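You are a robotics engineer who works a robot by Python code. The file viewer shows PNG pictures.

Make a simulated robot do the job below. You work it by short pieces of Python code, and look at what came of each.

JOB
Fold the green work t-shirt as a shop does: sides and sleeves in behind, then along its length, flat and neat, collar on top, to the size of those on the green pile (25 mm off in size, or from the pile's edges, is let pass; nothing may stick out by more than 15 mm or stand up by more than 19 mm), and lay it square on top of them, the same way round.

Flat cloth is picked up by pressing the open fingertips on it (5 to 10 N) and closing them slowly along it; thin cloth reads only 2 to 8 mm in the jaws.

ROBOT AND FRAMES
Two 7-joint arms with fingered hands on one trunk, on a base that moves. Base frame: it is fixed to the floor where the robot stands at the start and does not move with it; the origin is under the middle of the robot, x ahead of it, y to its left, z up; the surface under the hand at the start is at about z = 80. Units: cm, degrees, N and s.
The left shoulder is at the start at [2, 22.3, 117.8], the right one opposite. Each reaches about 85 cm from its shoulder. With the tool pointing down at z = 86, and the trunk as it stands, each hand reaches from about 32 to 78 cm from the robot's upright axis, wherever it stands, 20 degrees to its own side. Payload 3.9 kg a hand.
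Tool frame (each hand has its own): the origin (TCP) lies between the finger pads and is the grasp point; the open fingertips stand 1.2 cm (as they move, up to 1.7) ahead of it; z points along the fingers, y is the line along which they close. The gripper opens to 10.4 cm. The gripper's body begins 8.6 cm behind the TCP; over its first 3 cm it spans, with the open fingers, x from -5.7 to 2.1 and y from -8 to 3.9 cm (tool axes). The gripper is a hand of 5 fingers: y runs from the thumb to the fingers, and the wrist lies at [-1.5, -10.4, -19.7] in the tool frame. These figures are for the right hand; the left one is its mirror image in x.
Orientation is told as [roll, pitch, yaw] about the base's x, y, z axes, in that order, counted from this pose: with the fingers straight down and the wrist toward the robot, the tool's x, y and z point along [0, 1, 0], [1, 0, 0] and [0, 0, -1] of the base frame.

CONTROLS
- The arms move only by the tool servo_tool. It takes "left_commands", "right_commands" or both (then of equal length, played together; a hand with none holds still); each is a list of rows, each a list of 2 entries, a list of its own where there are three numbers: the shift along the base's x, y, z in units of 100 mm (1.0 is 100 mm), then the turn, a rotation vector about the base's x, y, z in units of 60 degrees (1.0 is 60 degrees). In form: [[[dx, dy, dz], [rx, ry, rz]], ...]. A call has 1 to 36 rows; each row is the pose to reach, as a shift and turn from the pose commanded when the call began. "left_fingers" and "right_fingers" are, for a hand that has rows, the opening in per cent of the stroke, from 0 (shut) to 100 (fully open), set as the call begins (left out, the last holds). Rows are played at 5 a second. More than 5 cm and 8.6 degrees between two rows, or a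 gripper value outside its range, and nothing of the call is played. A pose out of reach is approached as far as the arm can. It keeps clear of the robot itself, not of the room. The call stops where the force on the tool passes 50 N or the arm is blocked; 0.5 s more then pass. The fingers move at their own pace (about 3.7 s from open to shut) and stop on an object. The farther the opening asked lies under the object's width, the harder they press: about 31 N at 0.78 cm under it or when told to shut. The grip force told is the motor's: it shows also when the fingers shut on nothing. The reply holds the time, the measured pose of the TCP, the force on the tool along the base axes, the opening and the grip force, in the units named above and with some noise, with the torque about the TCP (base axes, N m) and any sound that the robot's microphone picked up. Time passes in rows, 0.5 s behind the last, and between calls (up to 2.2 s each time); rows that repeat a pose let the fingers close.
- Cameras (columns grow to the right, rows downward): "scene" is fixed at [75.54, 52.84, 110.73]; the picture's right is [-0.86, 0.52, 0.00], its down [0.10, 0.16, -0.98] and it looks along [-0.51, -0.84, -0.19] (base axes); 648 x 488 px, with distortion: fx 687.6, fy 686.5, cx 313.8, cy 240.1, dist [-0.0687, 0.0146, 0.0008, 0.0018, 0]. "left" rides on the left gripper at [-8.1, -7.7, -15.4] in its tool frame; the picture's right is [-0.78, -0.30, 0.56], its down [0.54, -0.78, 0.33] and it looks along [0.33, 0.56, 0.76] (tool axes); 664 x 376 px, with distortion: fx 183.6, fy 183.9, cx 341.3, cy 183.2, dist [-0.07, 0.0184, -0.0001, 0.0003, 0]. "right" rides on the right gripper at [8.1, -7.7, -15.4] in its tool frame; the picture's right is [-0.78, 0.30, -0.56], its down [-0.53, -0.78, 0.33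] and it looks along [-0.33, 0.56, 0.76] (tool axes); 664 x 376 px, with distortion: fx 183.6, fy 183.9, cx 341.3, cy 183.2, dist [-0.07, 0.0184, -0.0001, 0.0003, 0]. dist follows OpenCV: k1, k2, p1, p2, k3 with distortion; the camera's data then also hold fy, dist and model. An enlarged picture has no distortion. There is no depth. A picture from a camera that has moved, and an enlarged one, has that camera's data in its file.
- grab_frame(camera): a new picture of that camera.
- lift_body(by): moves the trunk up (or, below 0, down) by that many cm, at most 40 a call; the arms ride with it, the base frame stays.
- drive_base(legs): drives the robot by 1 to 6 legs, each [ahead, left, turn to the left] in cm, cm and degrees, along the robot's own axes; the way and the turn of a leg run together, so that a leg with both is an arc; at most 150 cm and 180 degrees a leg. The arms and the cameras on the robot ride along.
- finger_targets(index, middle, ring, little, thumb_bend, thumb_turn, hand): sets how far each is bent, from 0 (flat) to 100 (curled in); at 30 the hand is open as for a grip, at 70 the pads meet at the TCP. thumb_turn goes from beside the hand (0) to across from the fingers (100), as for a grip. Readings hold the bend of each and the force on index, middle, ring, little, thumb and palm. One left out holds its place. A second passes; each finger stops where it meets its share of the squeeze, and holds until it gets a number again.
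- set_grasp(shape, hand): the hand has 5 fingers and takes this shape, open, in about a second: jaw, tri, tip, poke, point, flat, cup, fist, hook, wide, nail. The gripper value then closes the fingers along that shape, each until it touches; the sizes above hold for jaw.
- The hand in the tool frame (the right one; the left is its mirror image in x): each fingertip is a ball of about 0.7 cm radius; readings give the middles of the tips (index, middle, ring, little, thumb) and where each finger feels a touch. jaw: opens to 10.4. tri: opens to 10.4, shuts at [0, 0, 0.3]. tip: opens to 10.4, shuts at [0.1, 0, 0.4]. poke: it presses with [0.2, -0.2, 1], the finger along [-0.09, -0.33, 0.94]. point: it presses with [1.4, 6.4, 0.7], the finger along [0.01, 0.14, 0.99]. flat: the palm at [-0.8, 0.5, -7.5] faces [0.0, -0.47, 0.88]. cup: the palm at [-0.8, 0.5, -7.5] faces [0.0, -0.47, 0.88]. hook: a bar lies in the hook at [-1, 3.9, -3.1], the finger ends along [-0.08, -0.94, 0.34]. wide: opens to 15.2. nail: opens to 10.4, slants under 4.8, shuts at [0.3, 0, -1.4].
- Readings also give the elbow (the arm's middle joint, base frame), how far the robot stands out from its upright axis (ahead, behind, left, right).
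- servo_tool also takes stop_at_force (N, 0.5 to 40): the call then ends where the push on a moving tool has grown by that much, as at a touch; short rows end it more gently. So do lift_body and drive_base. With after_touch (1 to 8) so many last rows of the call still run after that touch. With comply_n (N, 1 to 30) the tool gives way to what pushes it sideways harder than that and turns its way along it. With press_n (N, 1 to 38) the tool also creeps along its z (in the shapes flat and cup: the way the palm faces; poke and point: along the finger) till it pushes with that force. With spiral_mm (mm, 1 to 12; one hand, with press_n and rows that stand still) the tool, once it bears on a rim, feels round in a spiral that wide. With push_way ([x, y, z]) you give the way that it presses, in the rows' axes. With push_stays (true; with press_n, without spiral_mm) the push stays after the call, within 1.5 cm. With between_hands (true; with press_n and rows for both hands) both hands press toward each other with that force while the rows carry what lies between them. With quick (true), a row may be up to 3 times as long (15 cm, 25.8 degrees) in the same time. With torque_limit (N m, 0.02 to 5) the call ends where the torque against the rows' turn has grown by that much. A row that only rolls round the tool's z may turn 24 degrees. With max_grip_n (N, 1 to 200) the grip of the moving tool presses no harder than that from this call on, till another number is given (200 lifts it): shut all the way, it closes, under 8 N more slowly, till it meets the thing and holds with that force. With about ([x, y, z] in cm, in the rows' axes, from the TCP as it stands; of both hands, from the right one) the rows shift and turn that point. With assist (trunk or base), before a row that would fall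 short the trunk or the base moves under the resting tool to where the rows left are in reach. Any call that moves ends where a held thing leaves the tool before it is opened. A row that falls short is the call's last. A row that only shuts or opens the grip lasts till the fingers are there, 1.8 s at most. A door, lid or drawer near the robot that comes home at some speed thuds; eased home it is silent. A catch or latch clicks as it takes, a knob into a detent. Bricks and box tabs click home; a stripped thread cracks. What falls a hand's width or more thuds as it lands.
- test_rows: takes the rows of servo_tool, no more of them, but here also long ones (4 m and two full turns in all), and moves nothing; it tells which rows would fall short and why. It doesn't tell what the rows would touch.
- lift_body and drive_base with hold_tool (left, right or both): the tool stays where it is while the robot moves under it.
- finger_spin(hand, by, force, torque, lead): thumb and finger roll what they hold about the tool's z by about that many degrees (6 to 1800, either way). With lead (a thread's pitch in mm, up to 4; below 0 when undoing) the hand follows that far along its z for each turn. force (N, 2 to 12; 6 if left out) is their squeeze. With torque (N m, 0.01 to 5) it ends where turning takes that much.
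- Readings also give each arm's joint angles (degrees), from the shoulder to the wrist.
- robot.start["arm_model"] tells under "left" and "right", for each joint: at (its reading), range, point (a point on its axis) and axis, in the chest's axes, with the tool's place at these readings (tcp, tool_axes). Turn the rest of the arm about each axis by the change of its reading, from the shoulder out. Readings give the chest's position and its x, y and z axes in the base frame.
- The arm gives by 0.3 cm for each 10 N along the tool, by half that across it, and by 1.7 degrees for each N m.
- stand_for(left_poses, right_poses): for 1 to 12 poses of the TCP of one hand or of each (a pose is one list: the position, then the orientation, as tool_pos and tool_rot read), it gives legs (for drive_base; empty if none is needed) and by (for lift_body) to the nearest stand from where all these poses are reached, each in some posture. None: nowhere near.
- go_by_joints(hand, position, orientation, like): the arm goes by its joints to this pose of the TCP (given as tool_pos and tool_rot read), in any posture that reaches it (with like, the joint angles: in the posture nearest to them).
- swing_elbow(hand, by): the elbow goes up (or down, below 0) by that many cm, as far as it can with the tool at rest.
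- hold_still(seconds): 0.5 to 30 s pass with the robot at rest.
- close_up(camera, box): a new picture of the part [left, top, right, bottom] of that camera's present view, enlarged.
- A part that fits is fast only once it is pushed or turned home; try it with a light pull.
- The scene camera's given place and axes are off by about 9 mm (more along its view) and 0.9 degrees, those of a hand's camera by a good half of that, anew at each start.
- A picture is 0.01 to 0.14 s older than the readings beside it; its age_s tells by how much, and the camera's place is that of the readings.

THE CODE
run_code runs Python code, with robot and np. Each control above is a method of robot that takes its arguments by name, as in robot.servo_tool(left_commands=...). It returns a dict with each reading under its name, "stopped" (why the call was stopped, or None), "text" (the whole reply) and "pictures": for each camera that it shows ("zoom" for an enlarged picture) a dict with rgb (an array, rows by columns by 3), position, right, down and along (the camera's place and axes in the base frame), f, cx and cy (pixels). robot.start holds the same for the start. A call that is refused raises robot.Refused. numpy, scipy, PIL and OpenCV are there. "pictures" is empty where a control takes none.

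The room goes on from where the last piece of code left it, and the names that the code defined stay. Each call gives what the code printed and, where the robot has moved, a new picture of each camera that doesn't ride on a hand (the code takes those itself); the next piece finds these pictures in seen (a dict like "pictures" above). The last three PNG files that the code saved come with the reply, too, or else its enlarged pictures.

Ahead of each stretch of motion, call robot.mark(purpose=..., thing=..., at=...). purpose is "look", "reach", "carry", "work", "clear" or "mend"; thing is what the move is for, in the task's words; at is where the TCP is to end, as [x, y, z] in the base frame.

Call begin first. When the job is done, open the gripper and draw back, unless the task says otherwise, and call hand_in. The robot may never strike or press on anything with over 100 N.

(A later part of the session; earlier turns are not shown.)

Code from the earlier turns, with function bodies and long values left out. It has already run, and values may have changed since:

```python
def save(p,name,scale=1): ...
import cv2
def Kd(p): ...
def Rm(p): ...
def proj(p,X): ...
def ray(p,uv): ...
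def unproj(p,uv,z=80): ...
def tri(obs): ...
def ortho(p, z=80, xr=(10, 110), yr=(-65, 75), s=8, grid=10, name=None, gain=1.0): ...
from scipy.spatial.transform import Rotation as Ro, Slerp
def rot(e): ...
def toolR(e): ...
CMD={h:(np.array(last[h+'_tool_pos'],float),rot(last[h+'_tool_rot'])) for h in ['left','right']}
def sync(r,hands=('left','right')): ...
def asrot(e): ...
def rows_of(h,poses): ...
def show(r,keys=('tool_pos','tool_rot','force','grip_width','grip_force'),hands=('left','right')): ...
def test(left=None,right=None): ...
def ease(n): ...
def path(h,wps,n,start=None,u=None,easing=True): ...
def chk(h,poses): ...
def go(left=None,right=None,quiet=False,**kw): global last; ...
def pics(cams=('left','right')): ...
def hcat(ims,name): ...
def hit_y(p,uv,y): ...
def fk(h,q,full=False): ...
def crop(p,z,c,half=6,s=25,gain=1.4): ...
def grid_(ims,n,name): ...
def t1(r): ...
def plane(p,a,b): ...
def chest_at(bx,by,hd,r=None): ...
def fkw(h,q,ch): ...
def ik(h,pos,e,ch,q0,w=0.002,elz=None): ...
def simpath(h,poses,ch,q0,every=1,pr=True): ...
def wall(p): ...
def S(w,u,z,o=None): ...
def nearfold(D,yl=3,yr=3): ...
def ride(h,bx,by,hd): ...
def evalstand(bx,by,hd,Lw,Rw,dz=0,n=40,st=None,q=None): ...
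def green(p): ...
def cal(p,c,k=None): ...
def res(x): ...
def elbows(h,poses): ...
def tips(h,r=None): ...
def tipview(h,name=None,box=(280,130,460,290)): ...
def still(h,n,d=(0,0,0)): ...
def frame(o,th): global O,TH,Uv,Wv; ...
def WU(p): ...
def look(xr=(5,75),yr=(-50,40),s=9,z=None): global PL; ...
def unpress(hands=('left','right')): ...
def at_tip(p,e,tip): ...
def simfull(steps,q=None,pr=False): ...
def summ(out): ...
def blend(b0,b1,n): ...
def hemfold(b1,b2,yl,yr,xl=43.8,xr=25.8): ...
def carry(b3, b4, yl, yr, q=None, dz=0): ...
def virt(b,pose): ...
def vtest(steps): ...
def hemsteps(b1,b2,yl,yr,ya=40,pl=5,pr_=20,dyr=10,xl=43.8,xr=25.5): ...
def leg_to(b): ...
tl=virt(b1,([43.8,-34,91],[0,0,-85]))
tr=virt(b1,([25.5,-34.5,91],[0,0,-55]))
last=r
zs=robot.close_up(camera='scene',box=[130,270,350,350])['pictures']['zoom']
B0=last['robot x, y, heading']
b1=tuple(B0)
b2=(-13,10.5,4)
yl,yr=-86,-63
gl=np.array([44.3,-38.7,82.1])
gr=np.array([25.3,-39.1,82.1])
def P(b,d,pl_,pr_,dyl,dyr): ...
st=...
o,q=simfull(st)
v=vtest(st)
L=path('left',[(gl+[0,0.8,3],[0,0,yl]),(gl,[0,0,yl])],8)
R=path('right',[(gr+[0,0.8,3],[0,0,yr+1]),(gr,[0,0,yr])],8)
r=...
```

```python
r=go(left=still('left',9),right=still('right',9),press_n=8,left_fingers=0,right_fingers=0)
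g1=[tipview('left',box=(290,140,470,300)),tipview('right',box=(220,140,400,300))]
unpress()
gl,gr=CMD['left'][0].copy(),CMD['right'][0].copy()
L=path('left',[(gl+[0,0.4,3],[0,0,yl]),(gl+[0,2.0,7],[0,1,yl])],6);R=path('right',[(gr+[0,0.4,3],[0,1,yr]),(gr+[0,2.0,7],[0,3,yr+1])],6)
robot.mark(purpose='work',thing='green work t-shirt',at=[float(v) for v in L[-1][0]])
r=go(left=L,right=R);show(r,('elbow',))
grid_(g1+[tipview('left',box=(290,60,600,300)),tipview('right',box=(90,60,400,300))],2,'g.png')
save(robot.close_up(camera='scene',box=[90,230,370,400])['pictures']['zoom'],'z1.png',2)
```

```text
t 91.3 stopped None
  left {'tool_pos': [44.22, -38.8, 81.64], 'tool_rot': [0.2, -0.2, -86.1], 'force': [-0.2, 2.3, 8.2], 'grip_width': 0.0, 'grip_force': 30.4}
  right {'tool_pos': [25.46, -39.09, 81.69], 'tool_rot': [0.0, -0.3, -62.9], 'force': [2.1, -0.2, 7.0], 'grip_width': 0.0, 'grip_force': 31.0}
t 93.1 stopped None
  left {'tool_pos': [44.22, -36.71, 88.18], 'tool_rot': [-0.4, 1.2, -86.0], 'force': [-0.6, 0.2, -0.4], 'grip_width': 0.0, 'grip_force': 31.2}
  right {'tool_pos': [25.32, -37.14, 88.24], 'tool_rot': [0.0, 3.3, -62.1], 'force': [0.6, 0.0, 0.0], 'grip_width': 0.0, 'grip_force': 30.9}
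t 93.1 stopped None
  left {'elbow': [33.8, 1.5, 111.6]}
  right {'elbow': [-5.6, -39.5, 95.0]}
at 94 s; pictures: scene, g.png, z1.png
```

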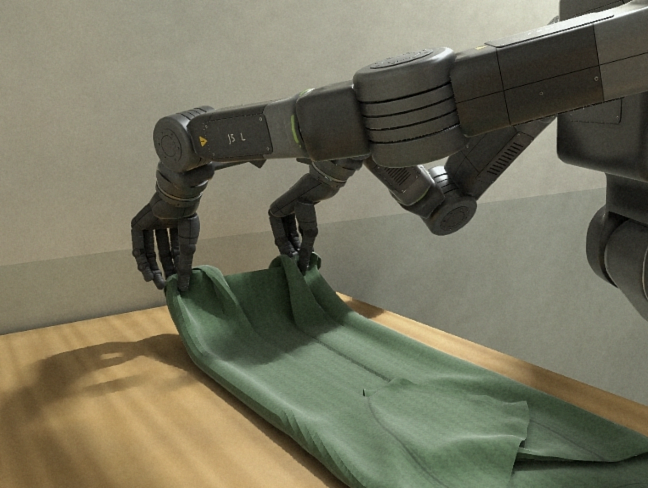

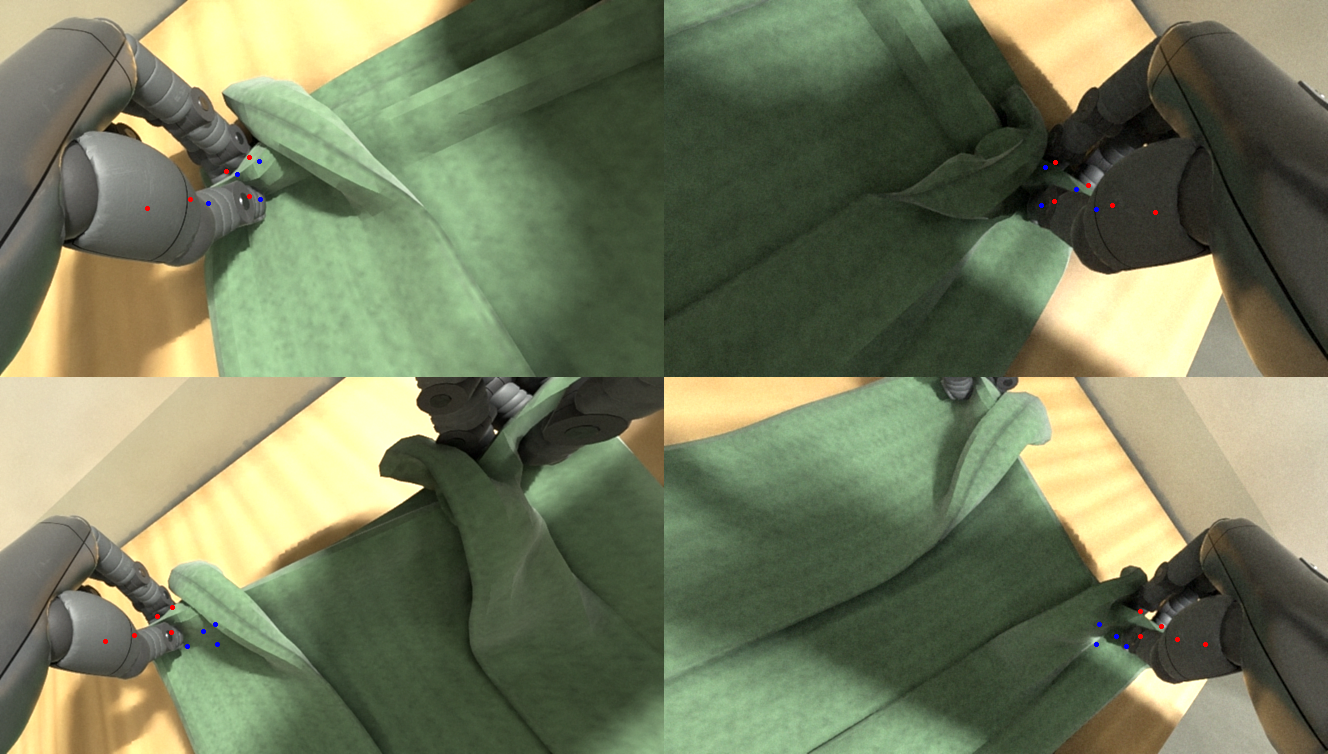

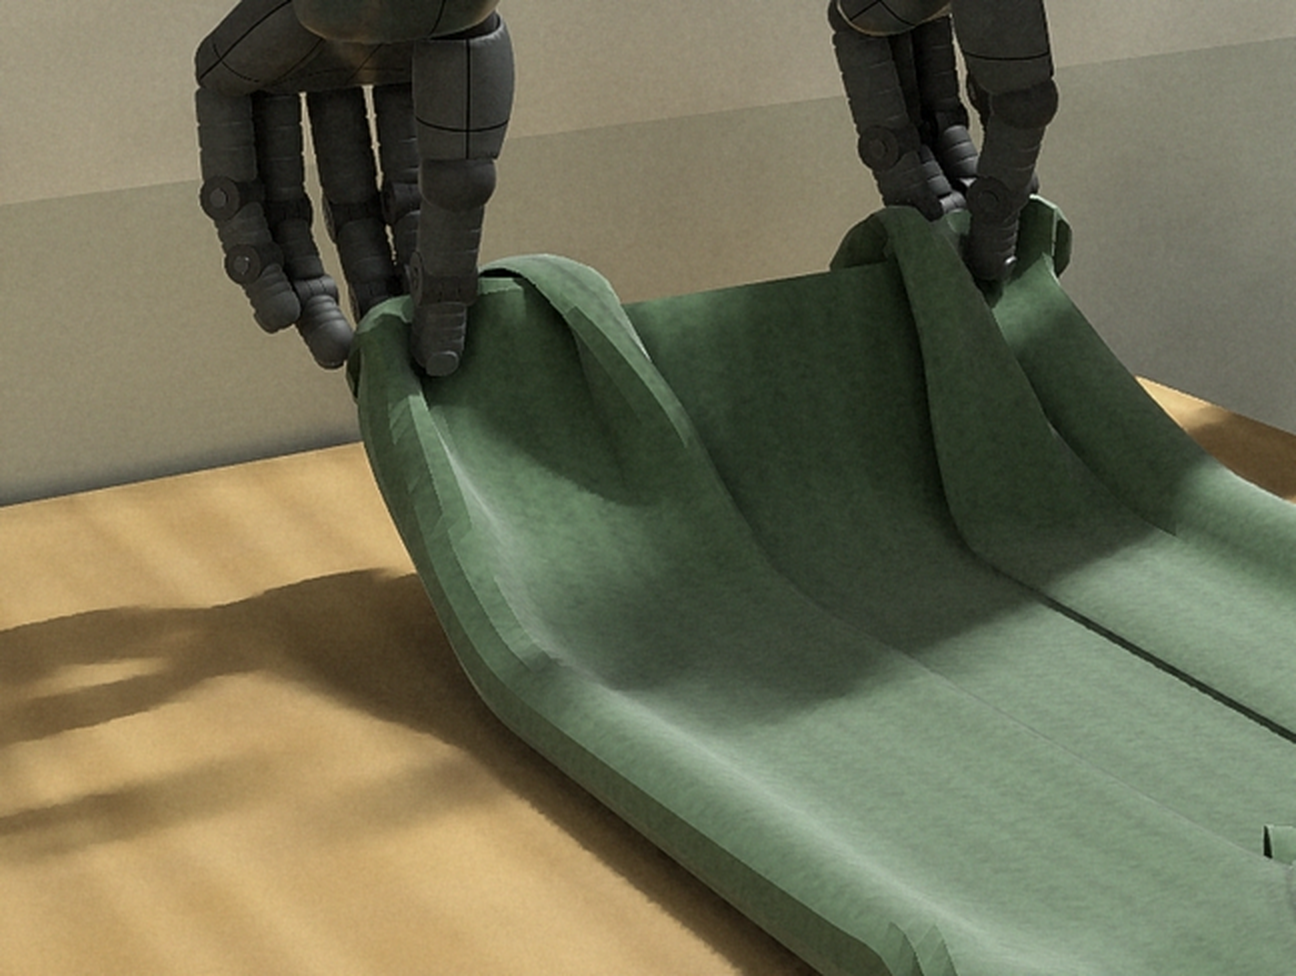

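```python
wp=[([-.3,9,15],2,8,2,4),([-.6,19,22],3,13,3,7),([-.9,28,24],4,17,4,10),([-1.2,38,19.5],5,20,5,12)]
L=path('left',[(gl+d,[0,a,yl+c]) for d,a,b,c,e in wp],17);R=path('right',[(gr+d,[0,b,yr+e]) for d,a,b,c,e in wp],17)
print(chk('left',L),chk('right',R),t1(test(left=L,right=R)));o=elbows('right',R);o2=elbows('left',L)
st=[(b1,l,r_) for l,r_ in list(zip(L,R))[1::3]]+[(b,L[-1],R[-1]) for b in blend(b1,b2,4)]+[P(b2,[-1.5,48,11],5,20,5,12),P(b2,[-1.8,55,2],10,20,5,12),P(b2,[-2,64,2],15,20,5,14)]
v=vtest(st);print(v)
if 'every row' in v and min(wall(x[2][3]) for x in o)>9.5:
    robot.mark(purpose='work',thing='green work t-shirt',at=[float(v) for v in L[-1][0]])
    r=go(left=L,right=R);show(r,('elbow','joint angles'));look(xr=(10,60),yr=(-30,40),s=12)
else: print([round(wall(x[2][3]),1) for x in o])
```

```text
[3.26 0.57] [3.26 1.74] every row is in reach
right err 0.00 min wall 10.4 min elbow z 95.2 end elbow [ 16.1 -29.2 118.1] q [  88.  -11.  -82.  103.   76. -111.  132.]
left err 0.00 min wall 57.7 min elbow z 112.1 end elbow [ 33.8  36.7 118.3] q [ 83.  68. -77. 114.  92. -64.  -6.]
every row is in reach
t 98.1 stopped None
  left {'tool_pos': [43.05, -0.58, 100.65], 'tool_rot': [-0.2, 4.9, -81.1], 'force': [-1.2, -0.2, -0.5], 'grip_width': 0.0, 'grip_force': 31.4}
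  right {'tool_pos': [24.12, -1.09, 100.66], 'tool_rot': [0.1, 20.1, -51.4], 'force': [1.4, -0.2, 0.2], 'grip_width': 0.0, 'grip_force': 31.2}
t 98.1 stopped None
  left {'elbow': [33.8, 36.8, 118.4], 'joint angles': [84.9, 67.9, -78.8, 114.1, 92.9, -63.8, -5.7]}
  right {'elbow': [15.4, -29.5, 125.8], 'joint angles': [102.8, -9.9, -91.7, 104.2, 87.9, -95.6, 135.0]}
at 99 s; pictures: scene, g.png, o.png
```

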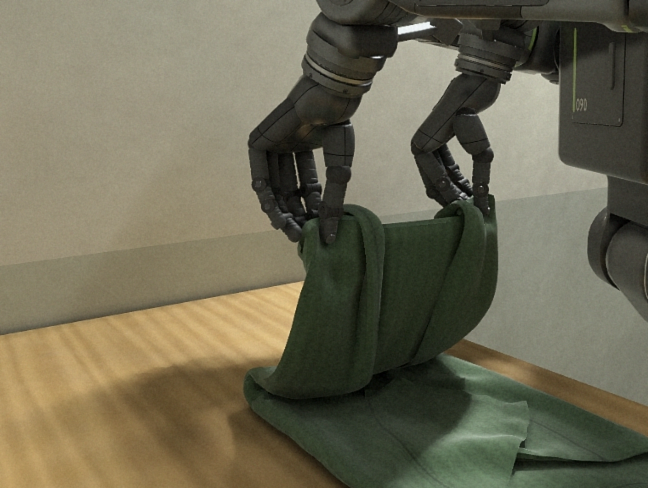

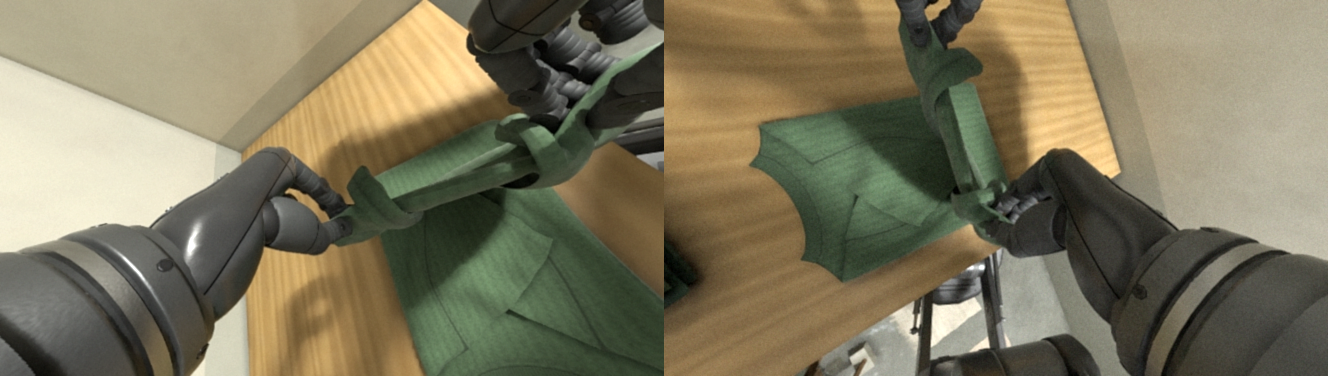

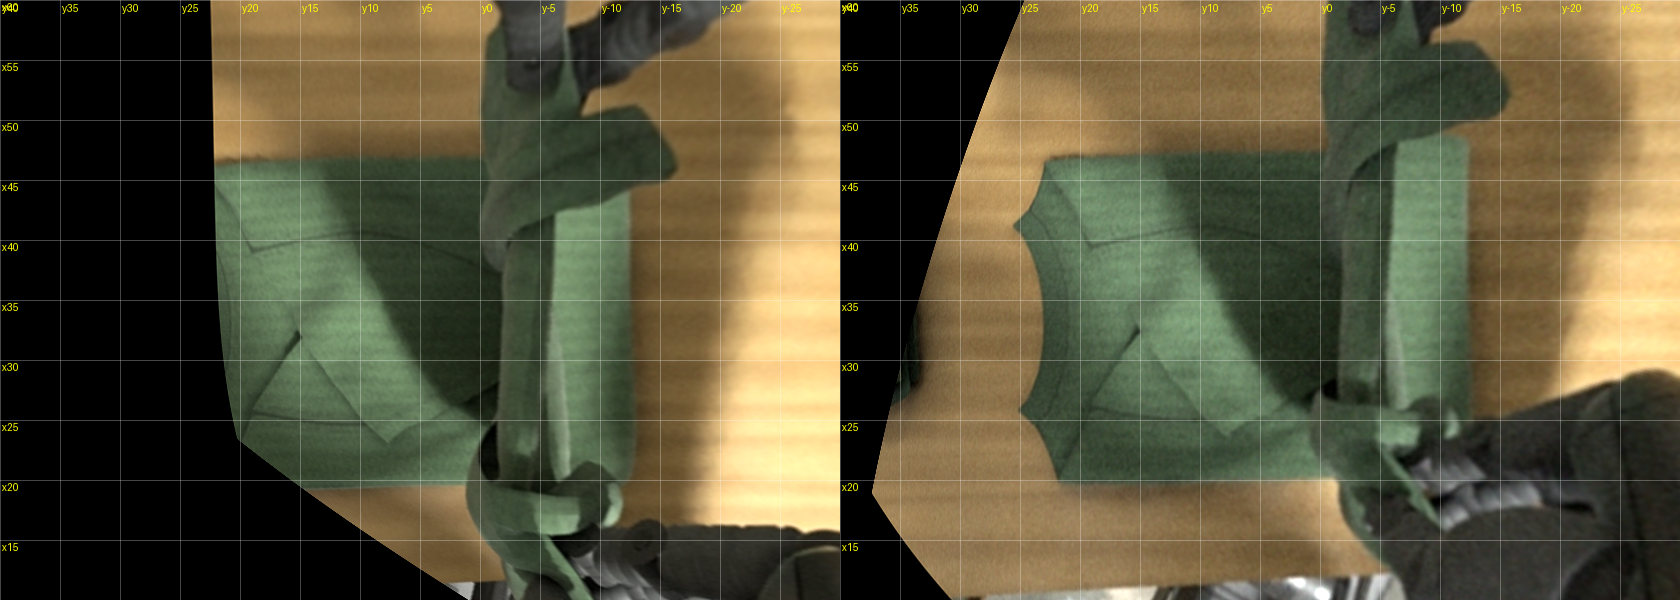

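```python
r=robot.drive_base(legs=[leg_to(b2)],hold_tool='both'); last=r; sync(r); show(r,('tool_pos','tool_rot','force','elbow','joint angles')); print(r['robot x, y, heading'])
look(xr=(10,60),yr=(-30,40),s=12)
```

```text
t 103.9 stopped None
  left {'tool_pos': [42.81, -1.13, 100.66], 'tool_rot': [-0.2, 5.1, -81.1], 'force': [-1.2, 0.3, -0.3], 'elbow': [19.3, 26.8, 118.8], 'joint angles': [88.6, -11.5, -76.6, 35.8, 97.5, -71.1, -40.9]}
  right {'tool_pos': [23.88, -1.45, 100.64], 'tool_rot': [0.1, 20.1, -51.4], 'force': [1.2, -0.2, 0.0], 'elbow': [16.6, -29.9, 124.69], 'joint angles': [102.7, 41.5, -96.5, 124.9, 86.0, -98.5, 137.3]}
[-13.39, 10.57, 3.7]
at 104 s; pictures: scene, g.png, o.png
```

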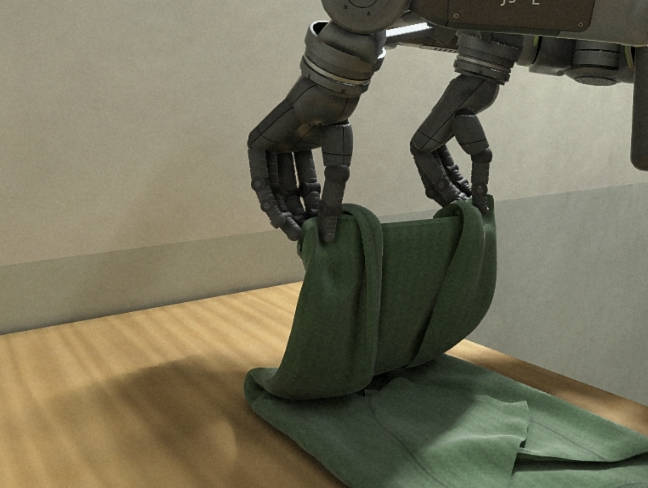

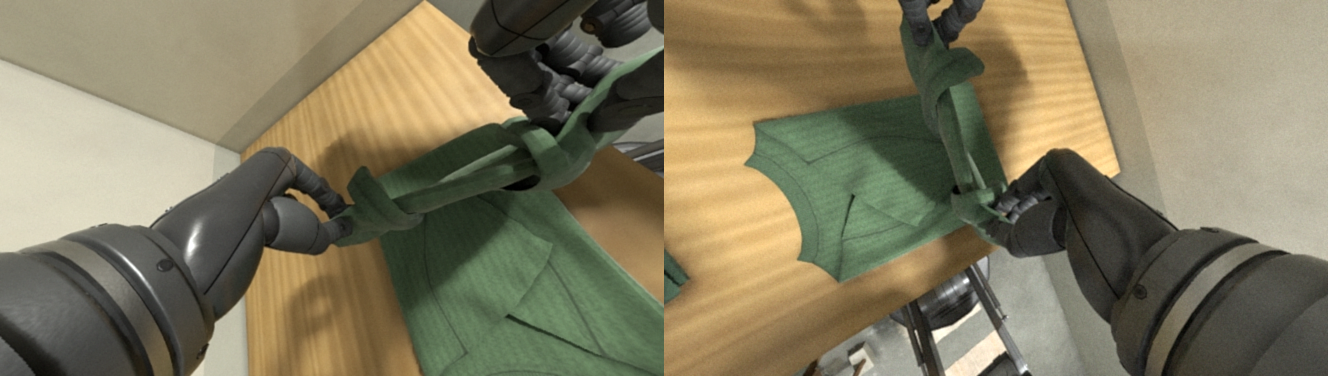

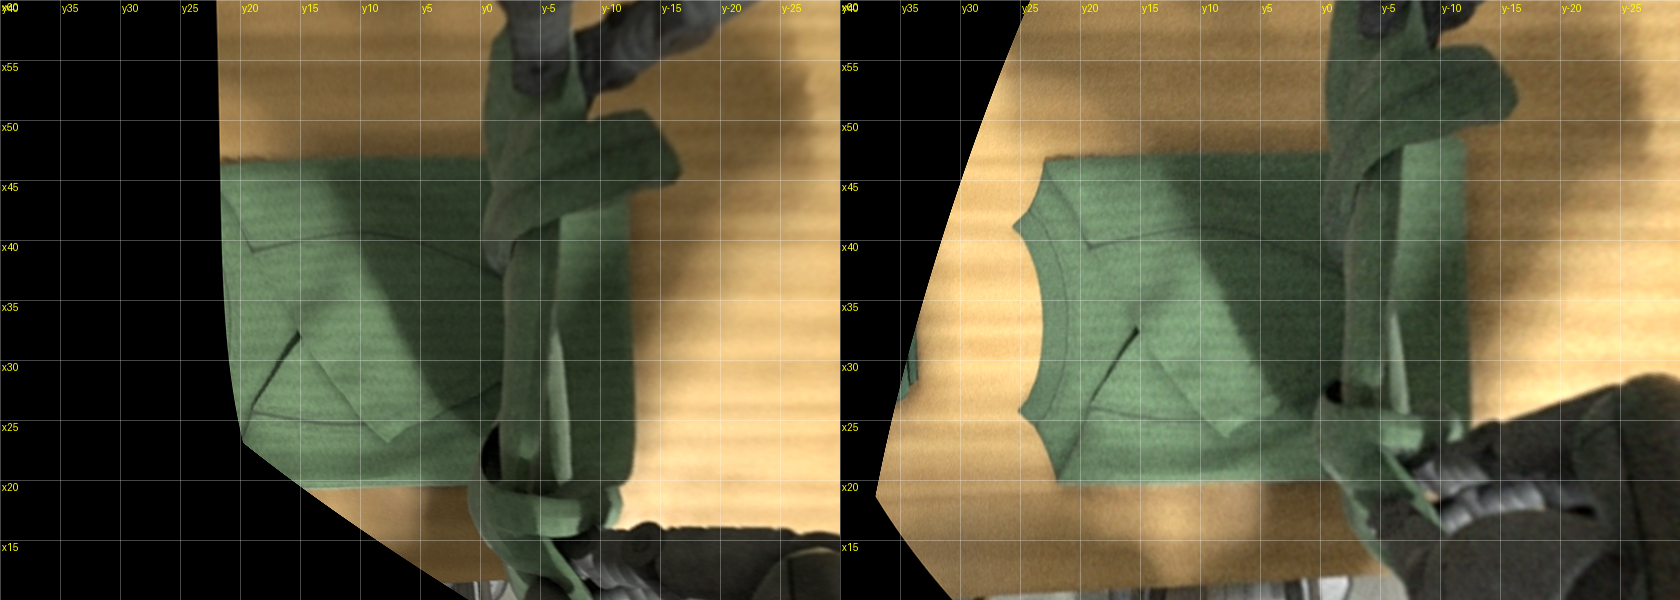

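```python
eL=[0,8,-83];eR=[0,15,-55]
fl=np.array([42.35,16.4,83.6]);fr=np.array([23.55,15.7,83.7])
L=path('left',[(fl+[0.3,-8.5,10],[0,6,-82]),(fl+[0,-2,3.5],eL),(fl,eL)],13);R=path('right',[(fr+[0.2,-8.3,10],[0,19,-52]),(fr+[0,-2,3.5],[0,16,-54]),(fr,eR)],13)
v=t1(test(left=L+[(fl+[0,9,0],[0,15,-83]),(fl+[0,9,8],[0,15,-80])],right=R+[(fr+[0,9,0],[0,20,-52]),(fr+[0,9,8],[0,20,-45])]));print(chk('left',L),chk('right',R),v)
if 'every row' in v:
    robot.mark(purpose='work',thing='green work t-shirt',at=[float(v) for v in fl])
    r=go(left=L,right=R);show(r,('elbow','joint angles'));look(xr=(10,56),yr=(-20,36),s=15,z=81.5)
    save(robot.close_up(camera='scene',box=[220,290,648,488])['pictures']['zoom'],'z1.png',2)
```

```text
[2.45 0.58] [2.41 0.94] every row is in reach
t 107.2 stopped None
  left {'tool_pos': [42.35, 16.56, 83.69], 'tool_rot': [0.1, 7.9, -83.2], 'force': [-0.7, -0.1, 0.0], 'grip_width': 0.0, 'grip_force': 30.9}
  right {'tool_pos': [23.54, 15.84, 83.8], 'tool_rot': [0.0, 15.1, -54.9], 'force': [0.7, -0.8, 1.2], 'grip_width': 0.0, 'grip_force': 31.1}
t 107.2 stopped None
  left {'elbow': [17.4, 40.3, 109.49], 'joint angles': [72.0, 12.6, -81.0, 52.5, 95.6, -63.4, -54.3]}
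  right {'elbow': [22.4, -9.7, 115.0], 'joint angles': [83.8, 4.0, -108.2, 97.7, 70.4, -92.7, 156.3]}
at 109 s; pictures: scene, g.png, o.png, z1.png
```

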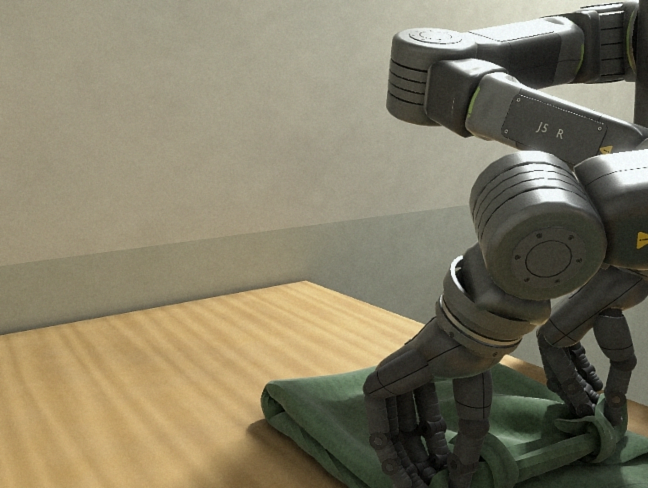

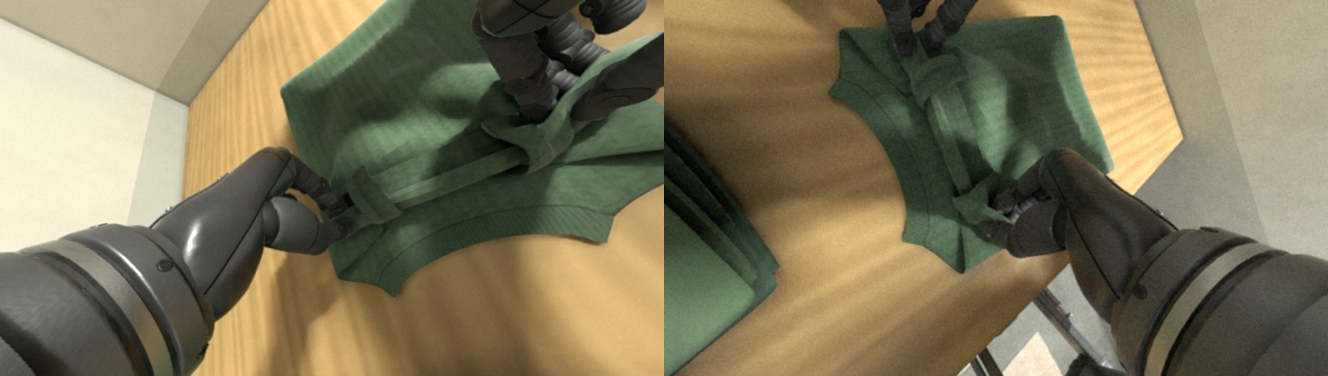

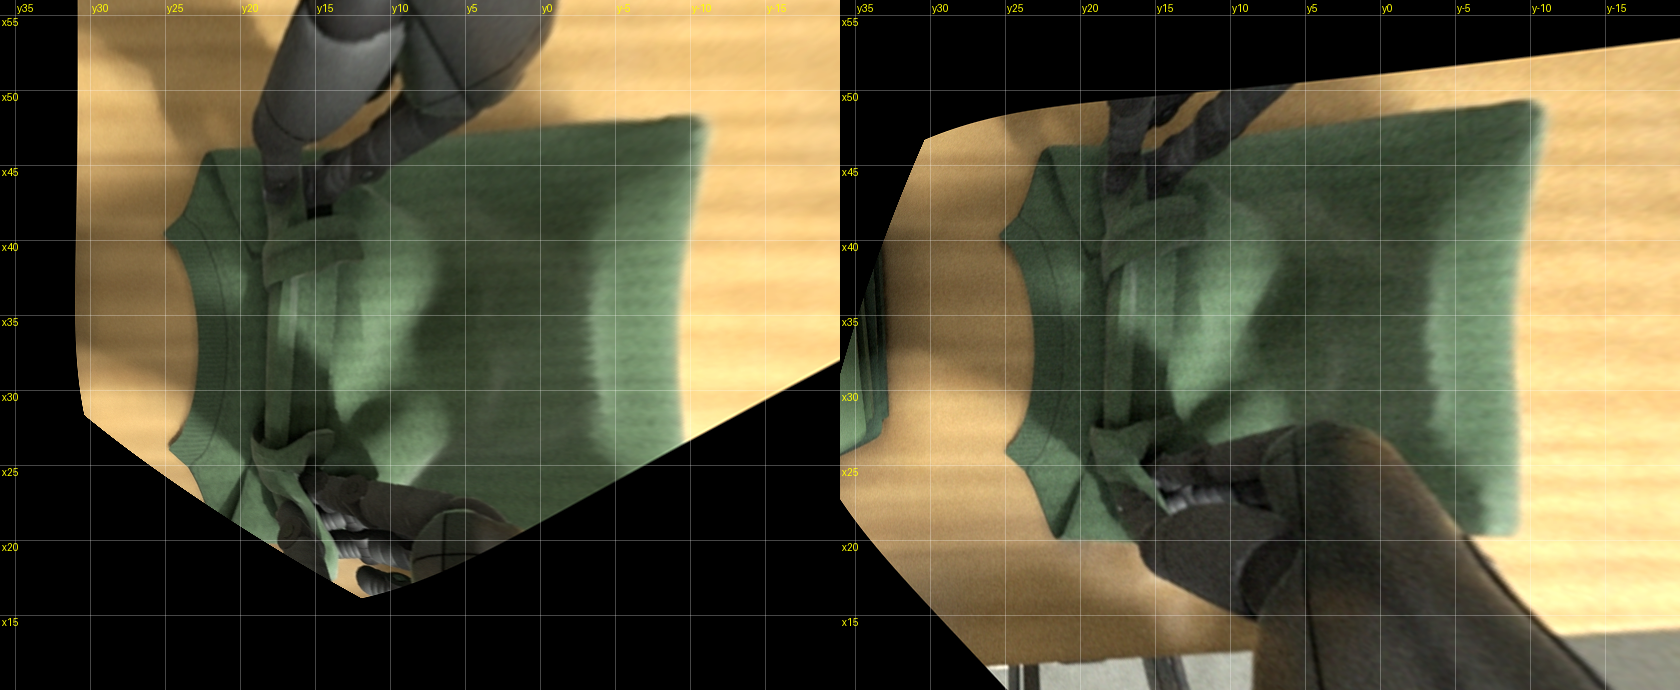

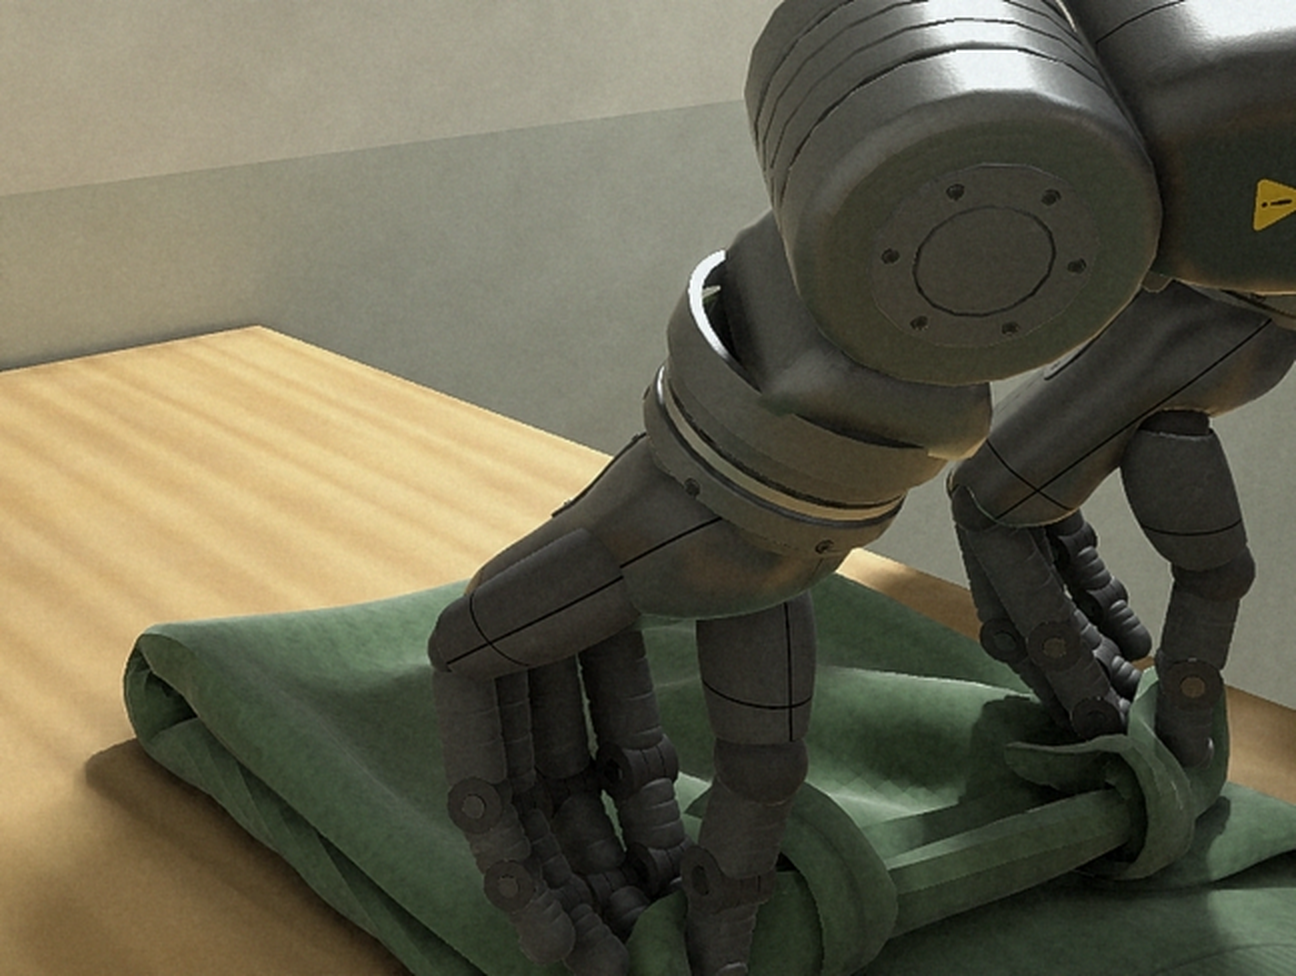

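```python
PLa=PL
L=path('left',[(fl+[0,-1.1,0.3],eL)],4);R=path('right',[(fr+[0,-1.5,0.3],eR)],4)
robot.mark(purpose='work',thing='green work t-shirt',at=[float(v) for v in L[-1][0]])
r=go(left=L,right=R);look(xr=(10,56),yr=(-20,36),s=15,z=81.5)
save(robot.close_up(camera='scene',box=[220,290,648,488])['pictures']['zoom'],'z1.png',2)
def edge_y(p,x,z=81.5,y0=-16,y1=-2):
    ys=np.arange(y0,y1,0.05);uv=proj(p,np.c_[np.full_like(ys,x),ys,np.full_like(ys,z)]).astype(np.float32)
    g=cv2.remap(green(p),uv[:,0][None],uv[:,1][None],cv2.INTER_LINEAR)[0];m=(g[:20].mean()+g[-20:].mean())/2
    return round(float(ys[np.argmax(g>m)]),2)
for x in (30,35,40,45):print(x,[edge_y(P_[c],x) for c in('left','right') for P_ in(PLa,PL)])
```

```text
t 110.9 stopped None
  left {'tool_pos': [42.28, 15.31, 83.83], 'tool_rot': [0.1, 7.9, -83.2], 'force': [-0.8, 0.8, 0.7], 'grip_width': 0.0, 'grip_force': 30.9}
  right {'tool_pos': [23.52, 14.3, 84.02], 'tool_rot': [0.0, 15.1, -54.9], 'force': [0.8, 0.6, 0.8], 'grip_width': 0.0, 'grip_force': 31.1}
30 [-9.25, -9.15, -9.0, -8.9]
35 [-9.15, -9.05, -8.85, -8.75]
40 [-9.7, -9.5, -9.45, -9.25]
45 [-10.65, -10.3, -10.35, -10.0]
at 113 s; pictures: scene, g.png, o.png, z1.png
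```

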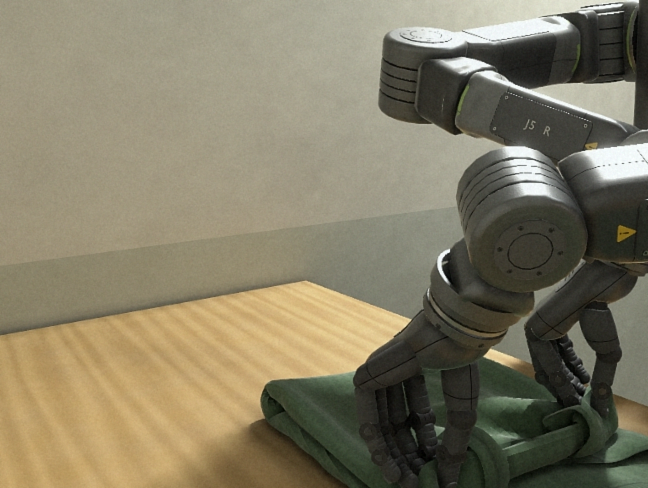

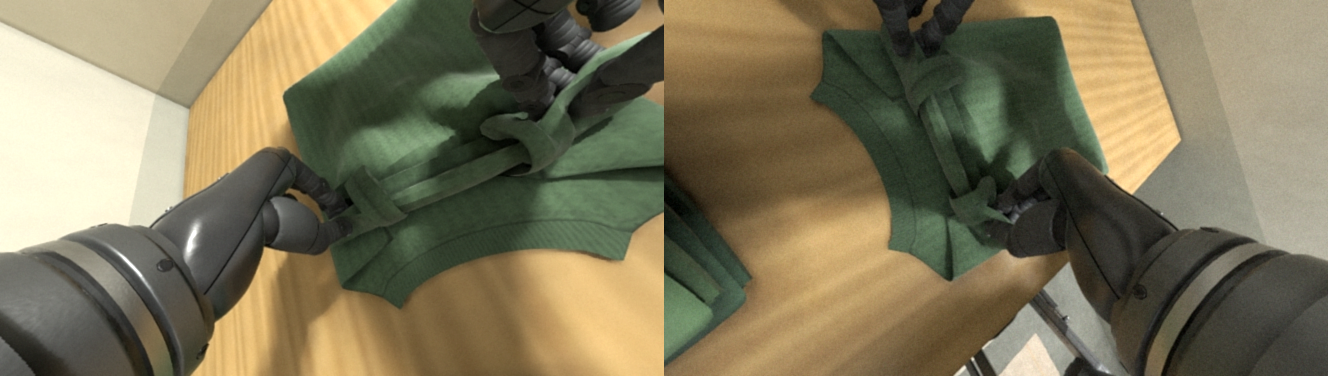

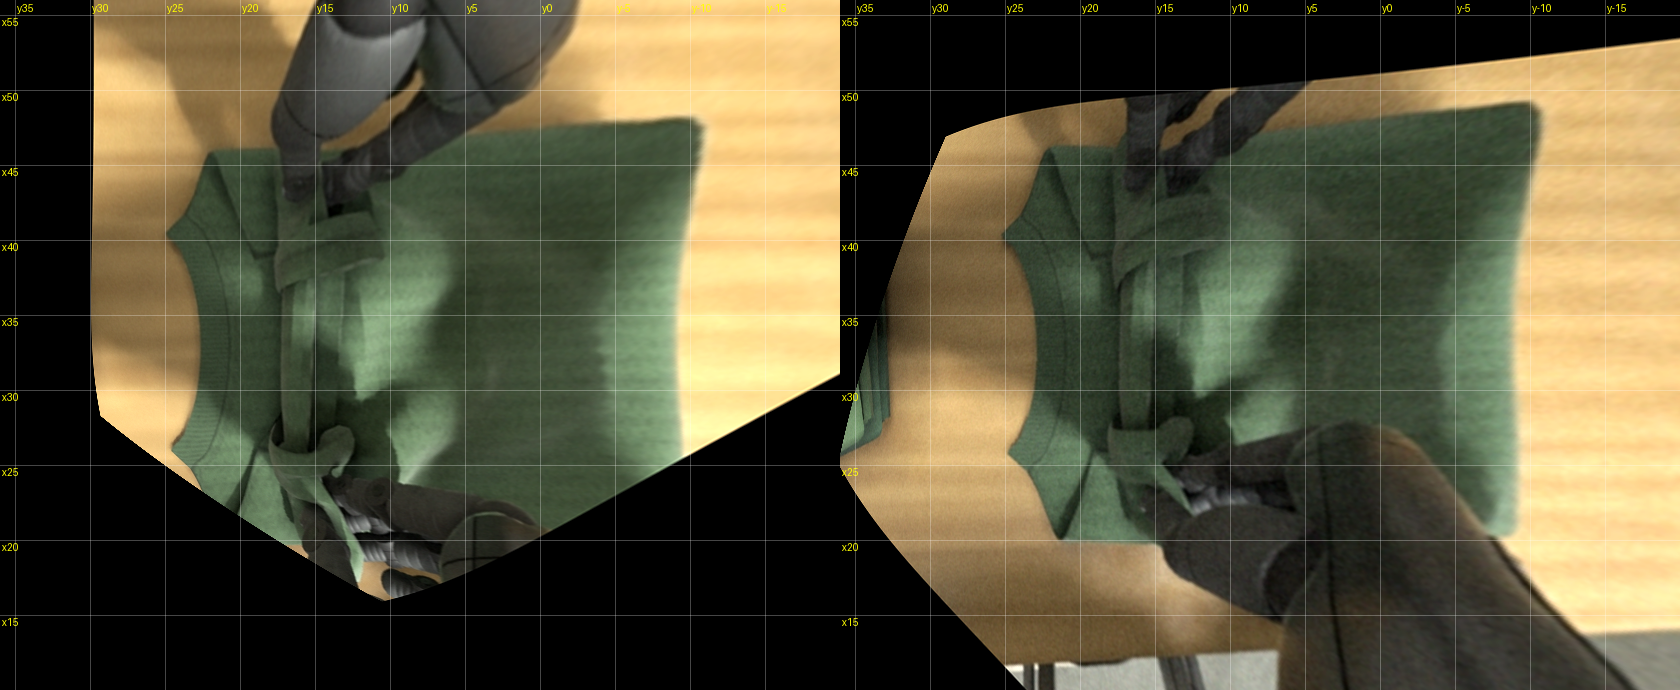

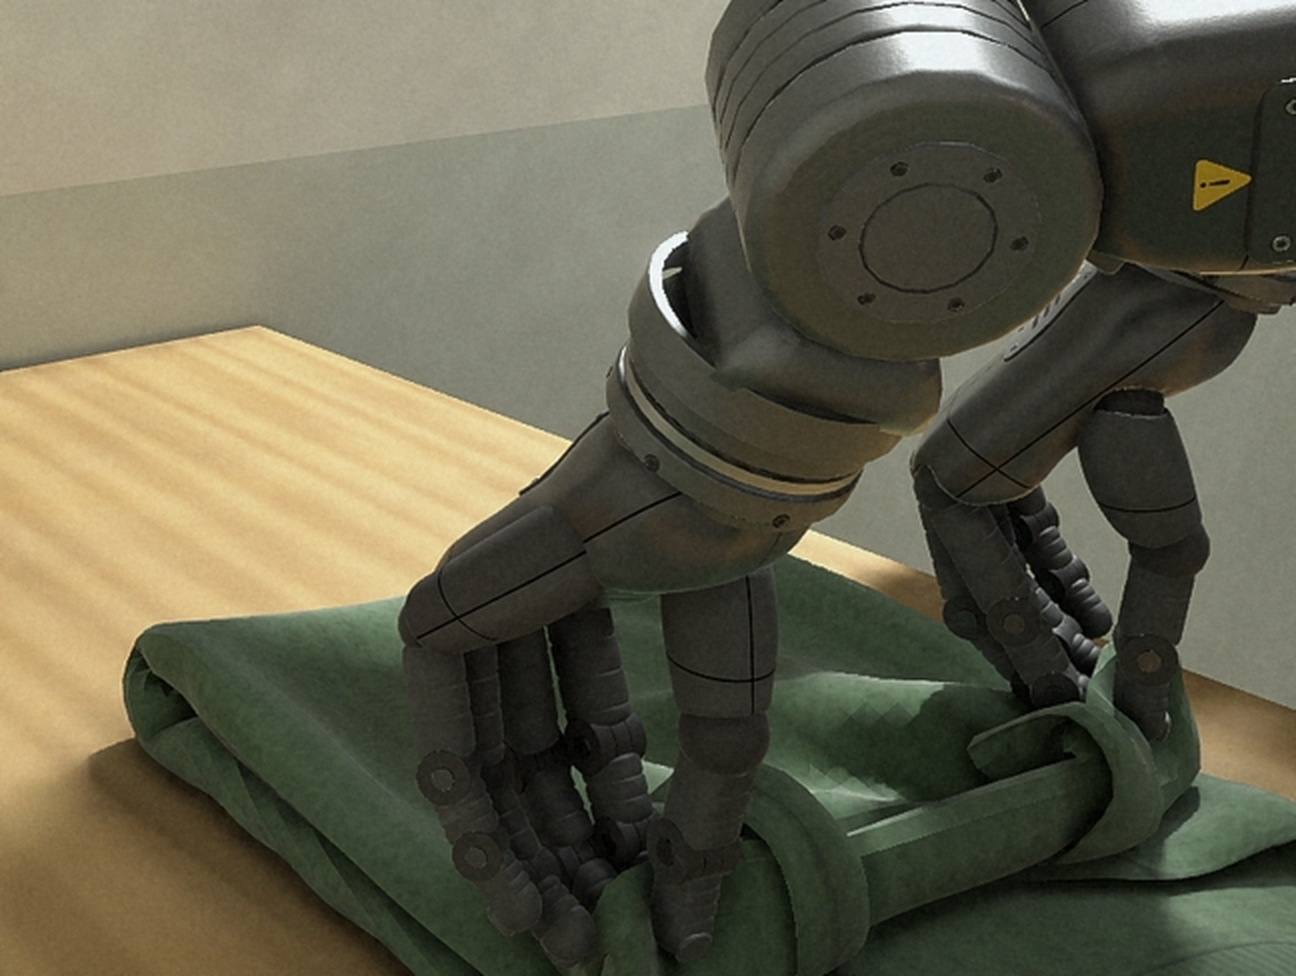

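```python
pl,pr=CMD['left'][0].copy(),CMD['right'][0].copy()
dL=np.array([-np.cos(np.radians(-83)),-np.sin(np.radians(-83)),0]);dR=np.array([-np.cos(np.radians(-55)),-np.sin(np.radians(-55)),0])
L=path('left',[(pl+2.4*dL+[0,0,.25],[0,12,-83])],8,easing=False);R=path('right',[(pr+2.4*dR+[0.5,0,.3],eR)],8,easing=False)
a,b=L[-1][0],R[-1][0]
L+=path('left',[(a+[-.3,5,0.1],[0,15,-83]),(a+[-.4,8.5,0.2],[0,15,-83]),(a+[-.4,9.5,3.5],[0,15,-80]),(a+[0,8,12],[0,10,-70])],14,start=L[-1],u=[0,.35,.62,.76,1])
R+=path('right',[(b+[0.3,5,0.1],[0,18,-54]),(b+[0.5,8.3,0.2],[0,20,-52]),(b+[0.5,9,3.5],[0,20,-48]),(b+[0,3,12],[0,15,-32])],14,start=R[-1],u=[0,.35,.62,.76,1])
v=t1(test(left=L,right=R));print(chk('left',L),chk('right',R),v)
if 'every row' in v:
    robot.mark(purpose='clear',thing='green work t-shirt',at=[float(v) for v in L[-1][0]])
    r=go(left=L,right=R,left_fingers=48,right_fingers=48);show(r,('elbow','joint angles'));look(xr=(10,56),yr=(-20,36),s=15,z=81.5)
    save(robot.close_up(camera='scene',box=[220,290,648,488])['pictures']['zoom'],'z1.png',2)
```

```text
[2.52 3.51] [2.83 5.26] every row is in reach
t 121.3 stopped None
  left {'tool_pos': [42.05, 25.71, 96.09], 'tool_rot': [0.1, 10.1, -70.0], 'force': [-0.1, -0.2, -0.4], 'grip_width': 4.98, 'grip_force': 0.0}
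  right {'tool_pos': [22.63, 19.32, 96.36], 'tool_rot': [0.0, 14.9, -32.1], 'force': [0.0, -0.1, 0.5], 'grip_width': 5.01, 'grip_force': 0.0}
t 121.3 stopped None
  left {'elbow': [15.6, 49.2, 116.3], 'joint angles': [83.8, 29.0, -80.9, 70.4, 96.9, -70.4, -35.3]}
  right {'elbow': [22.7, -9.1, 120.3], 'joint angles': [92.2, 3.3, -93.8, 103.6, 74.4, -102.0, 134.9]}
at 121 s; pictures: scene, g.png, o.png, z1.png
```

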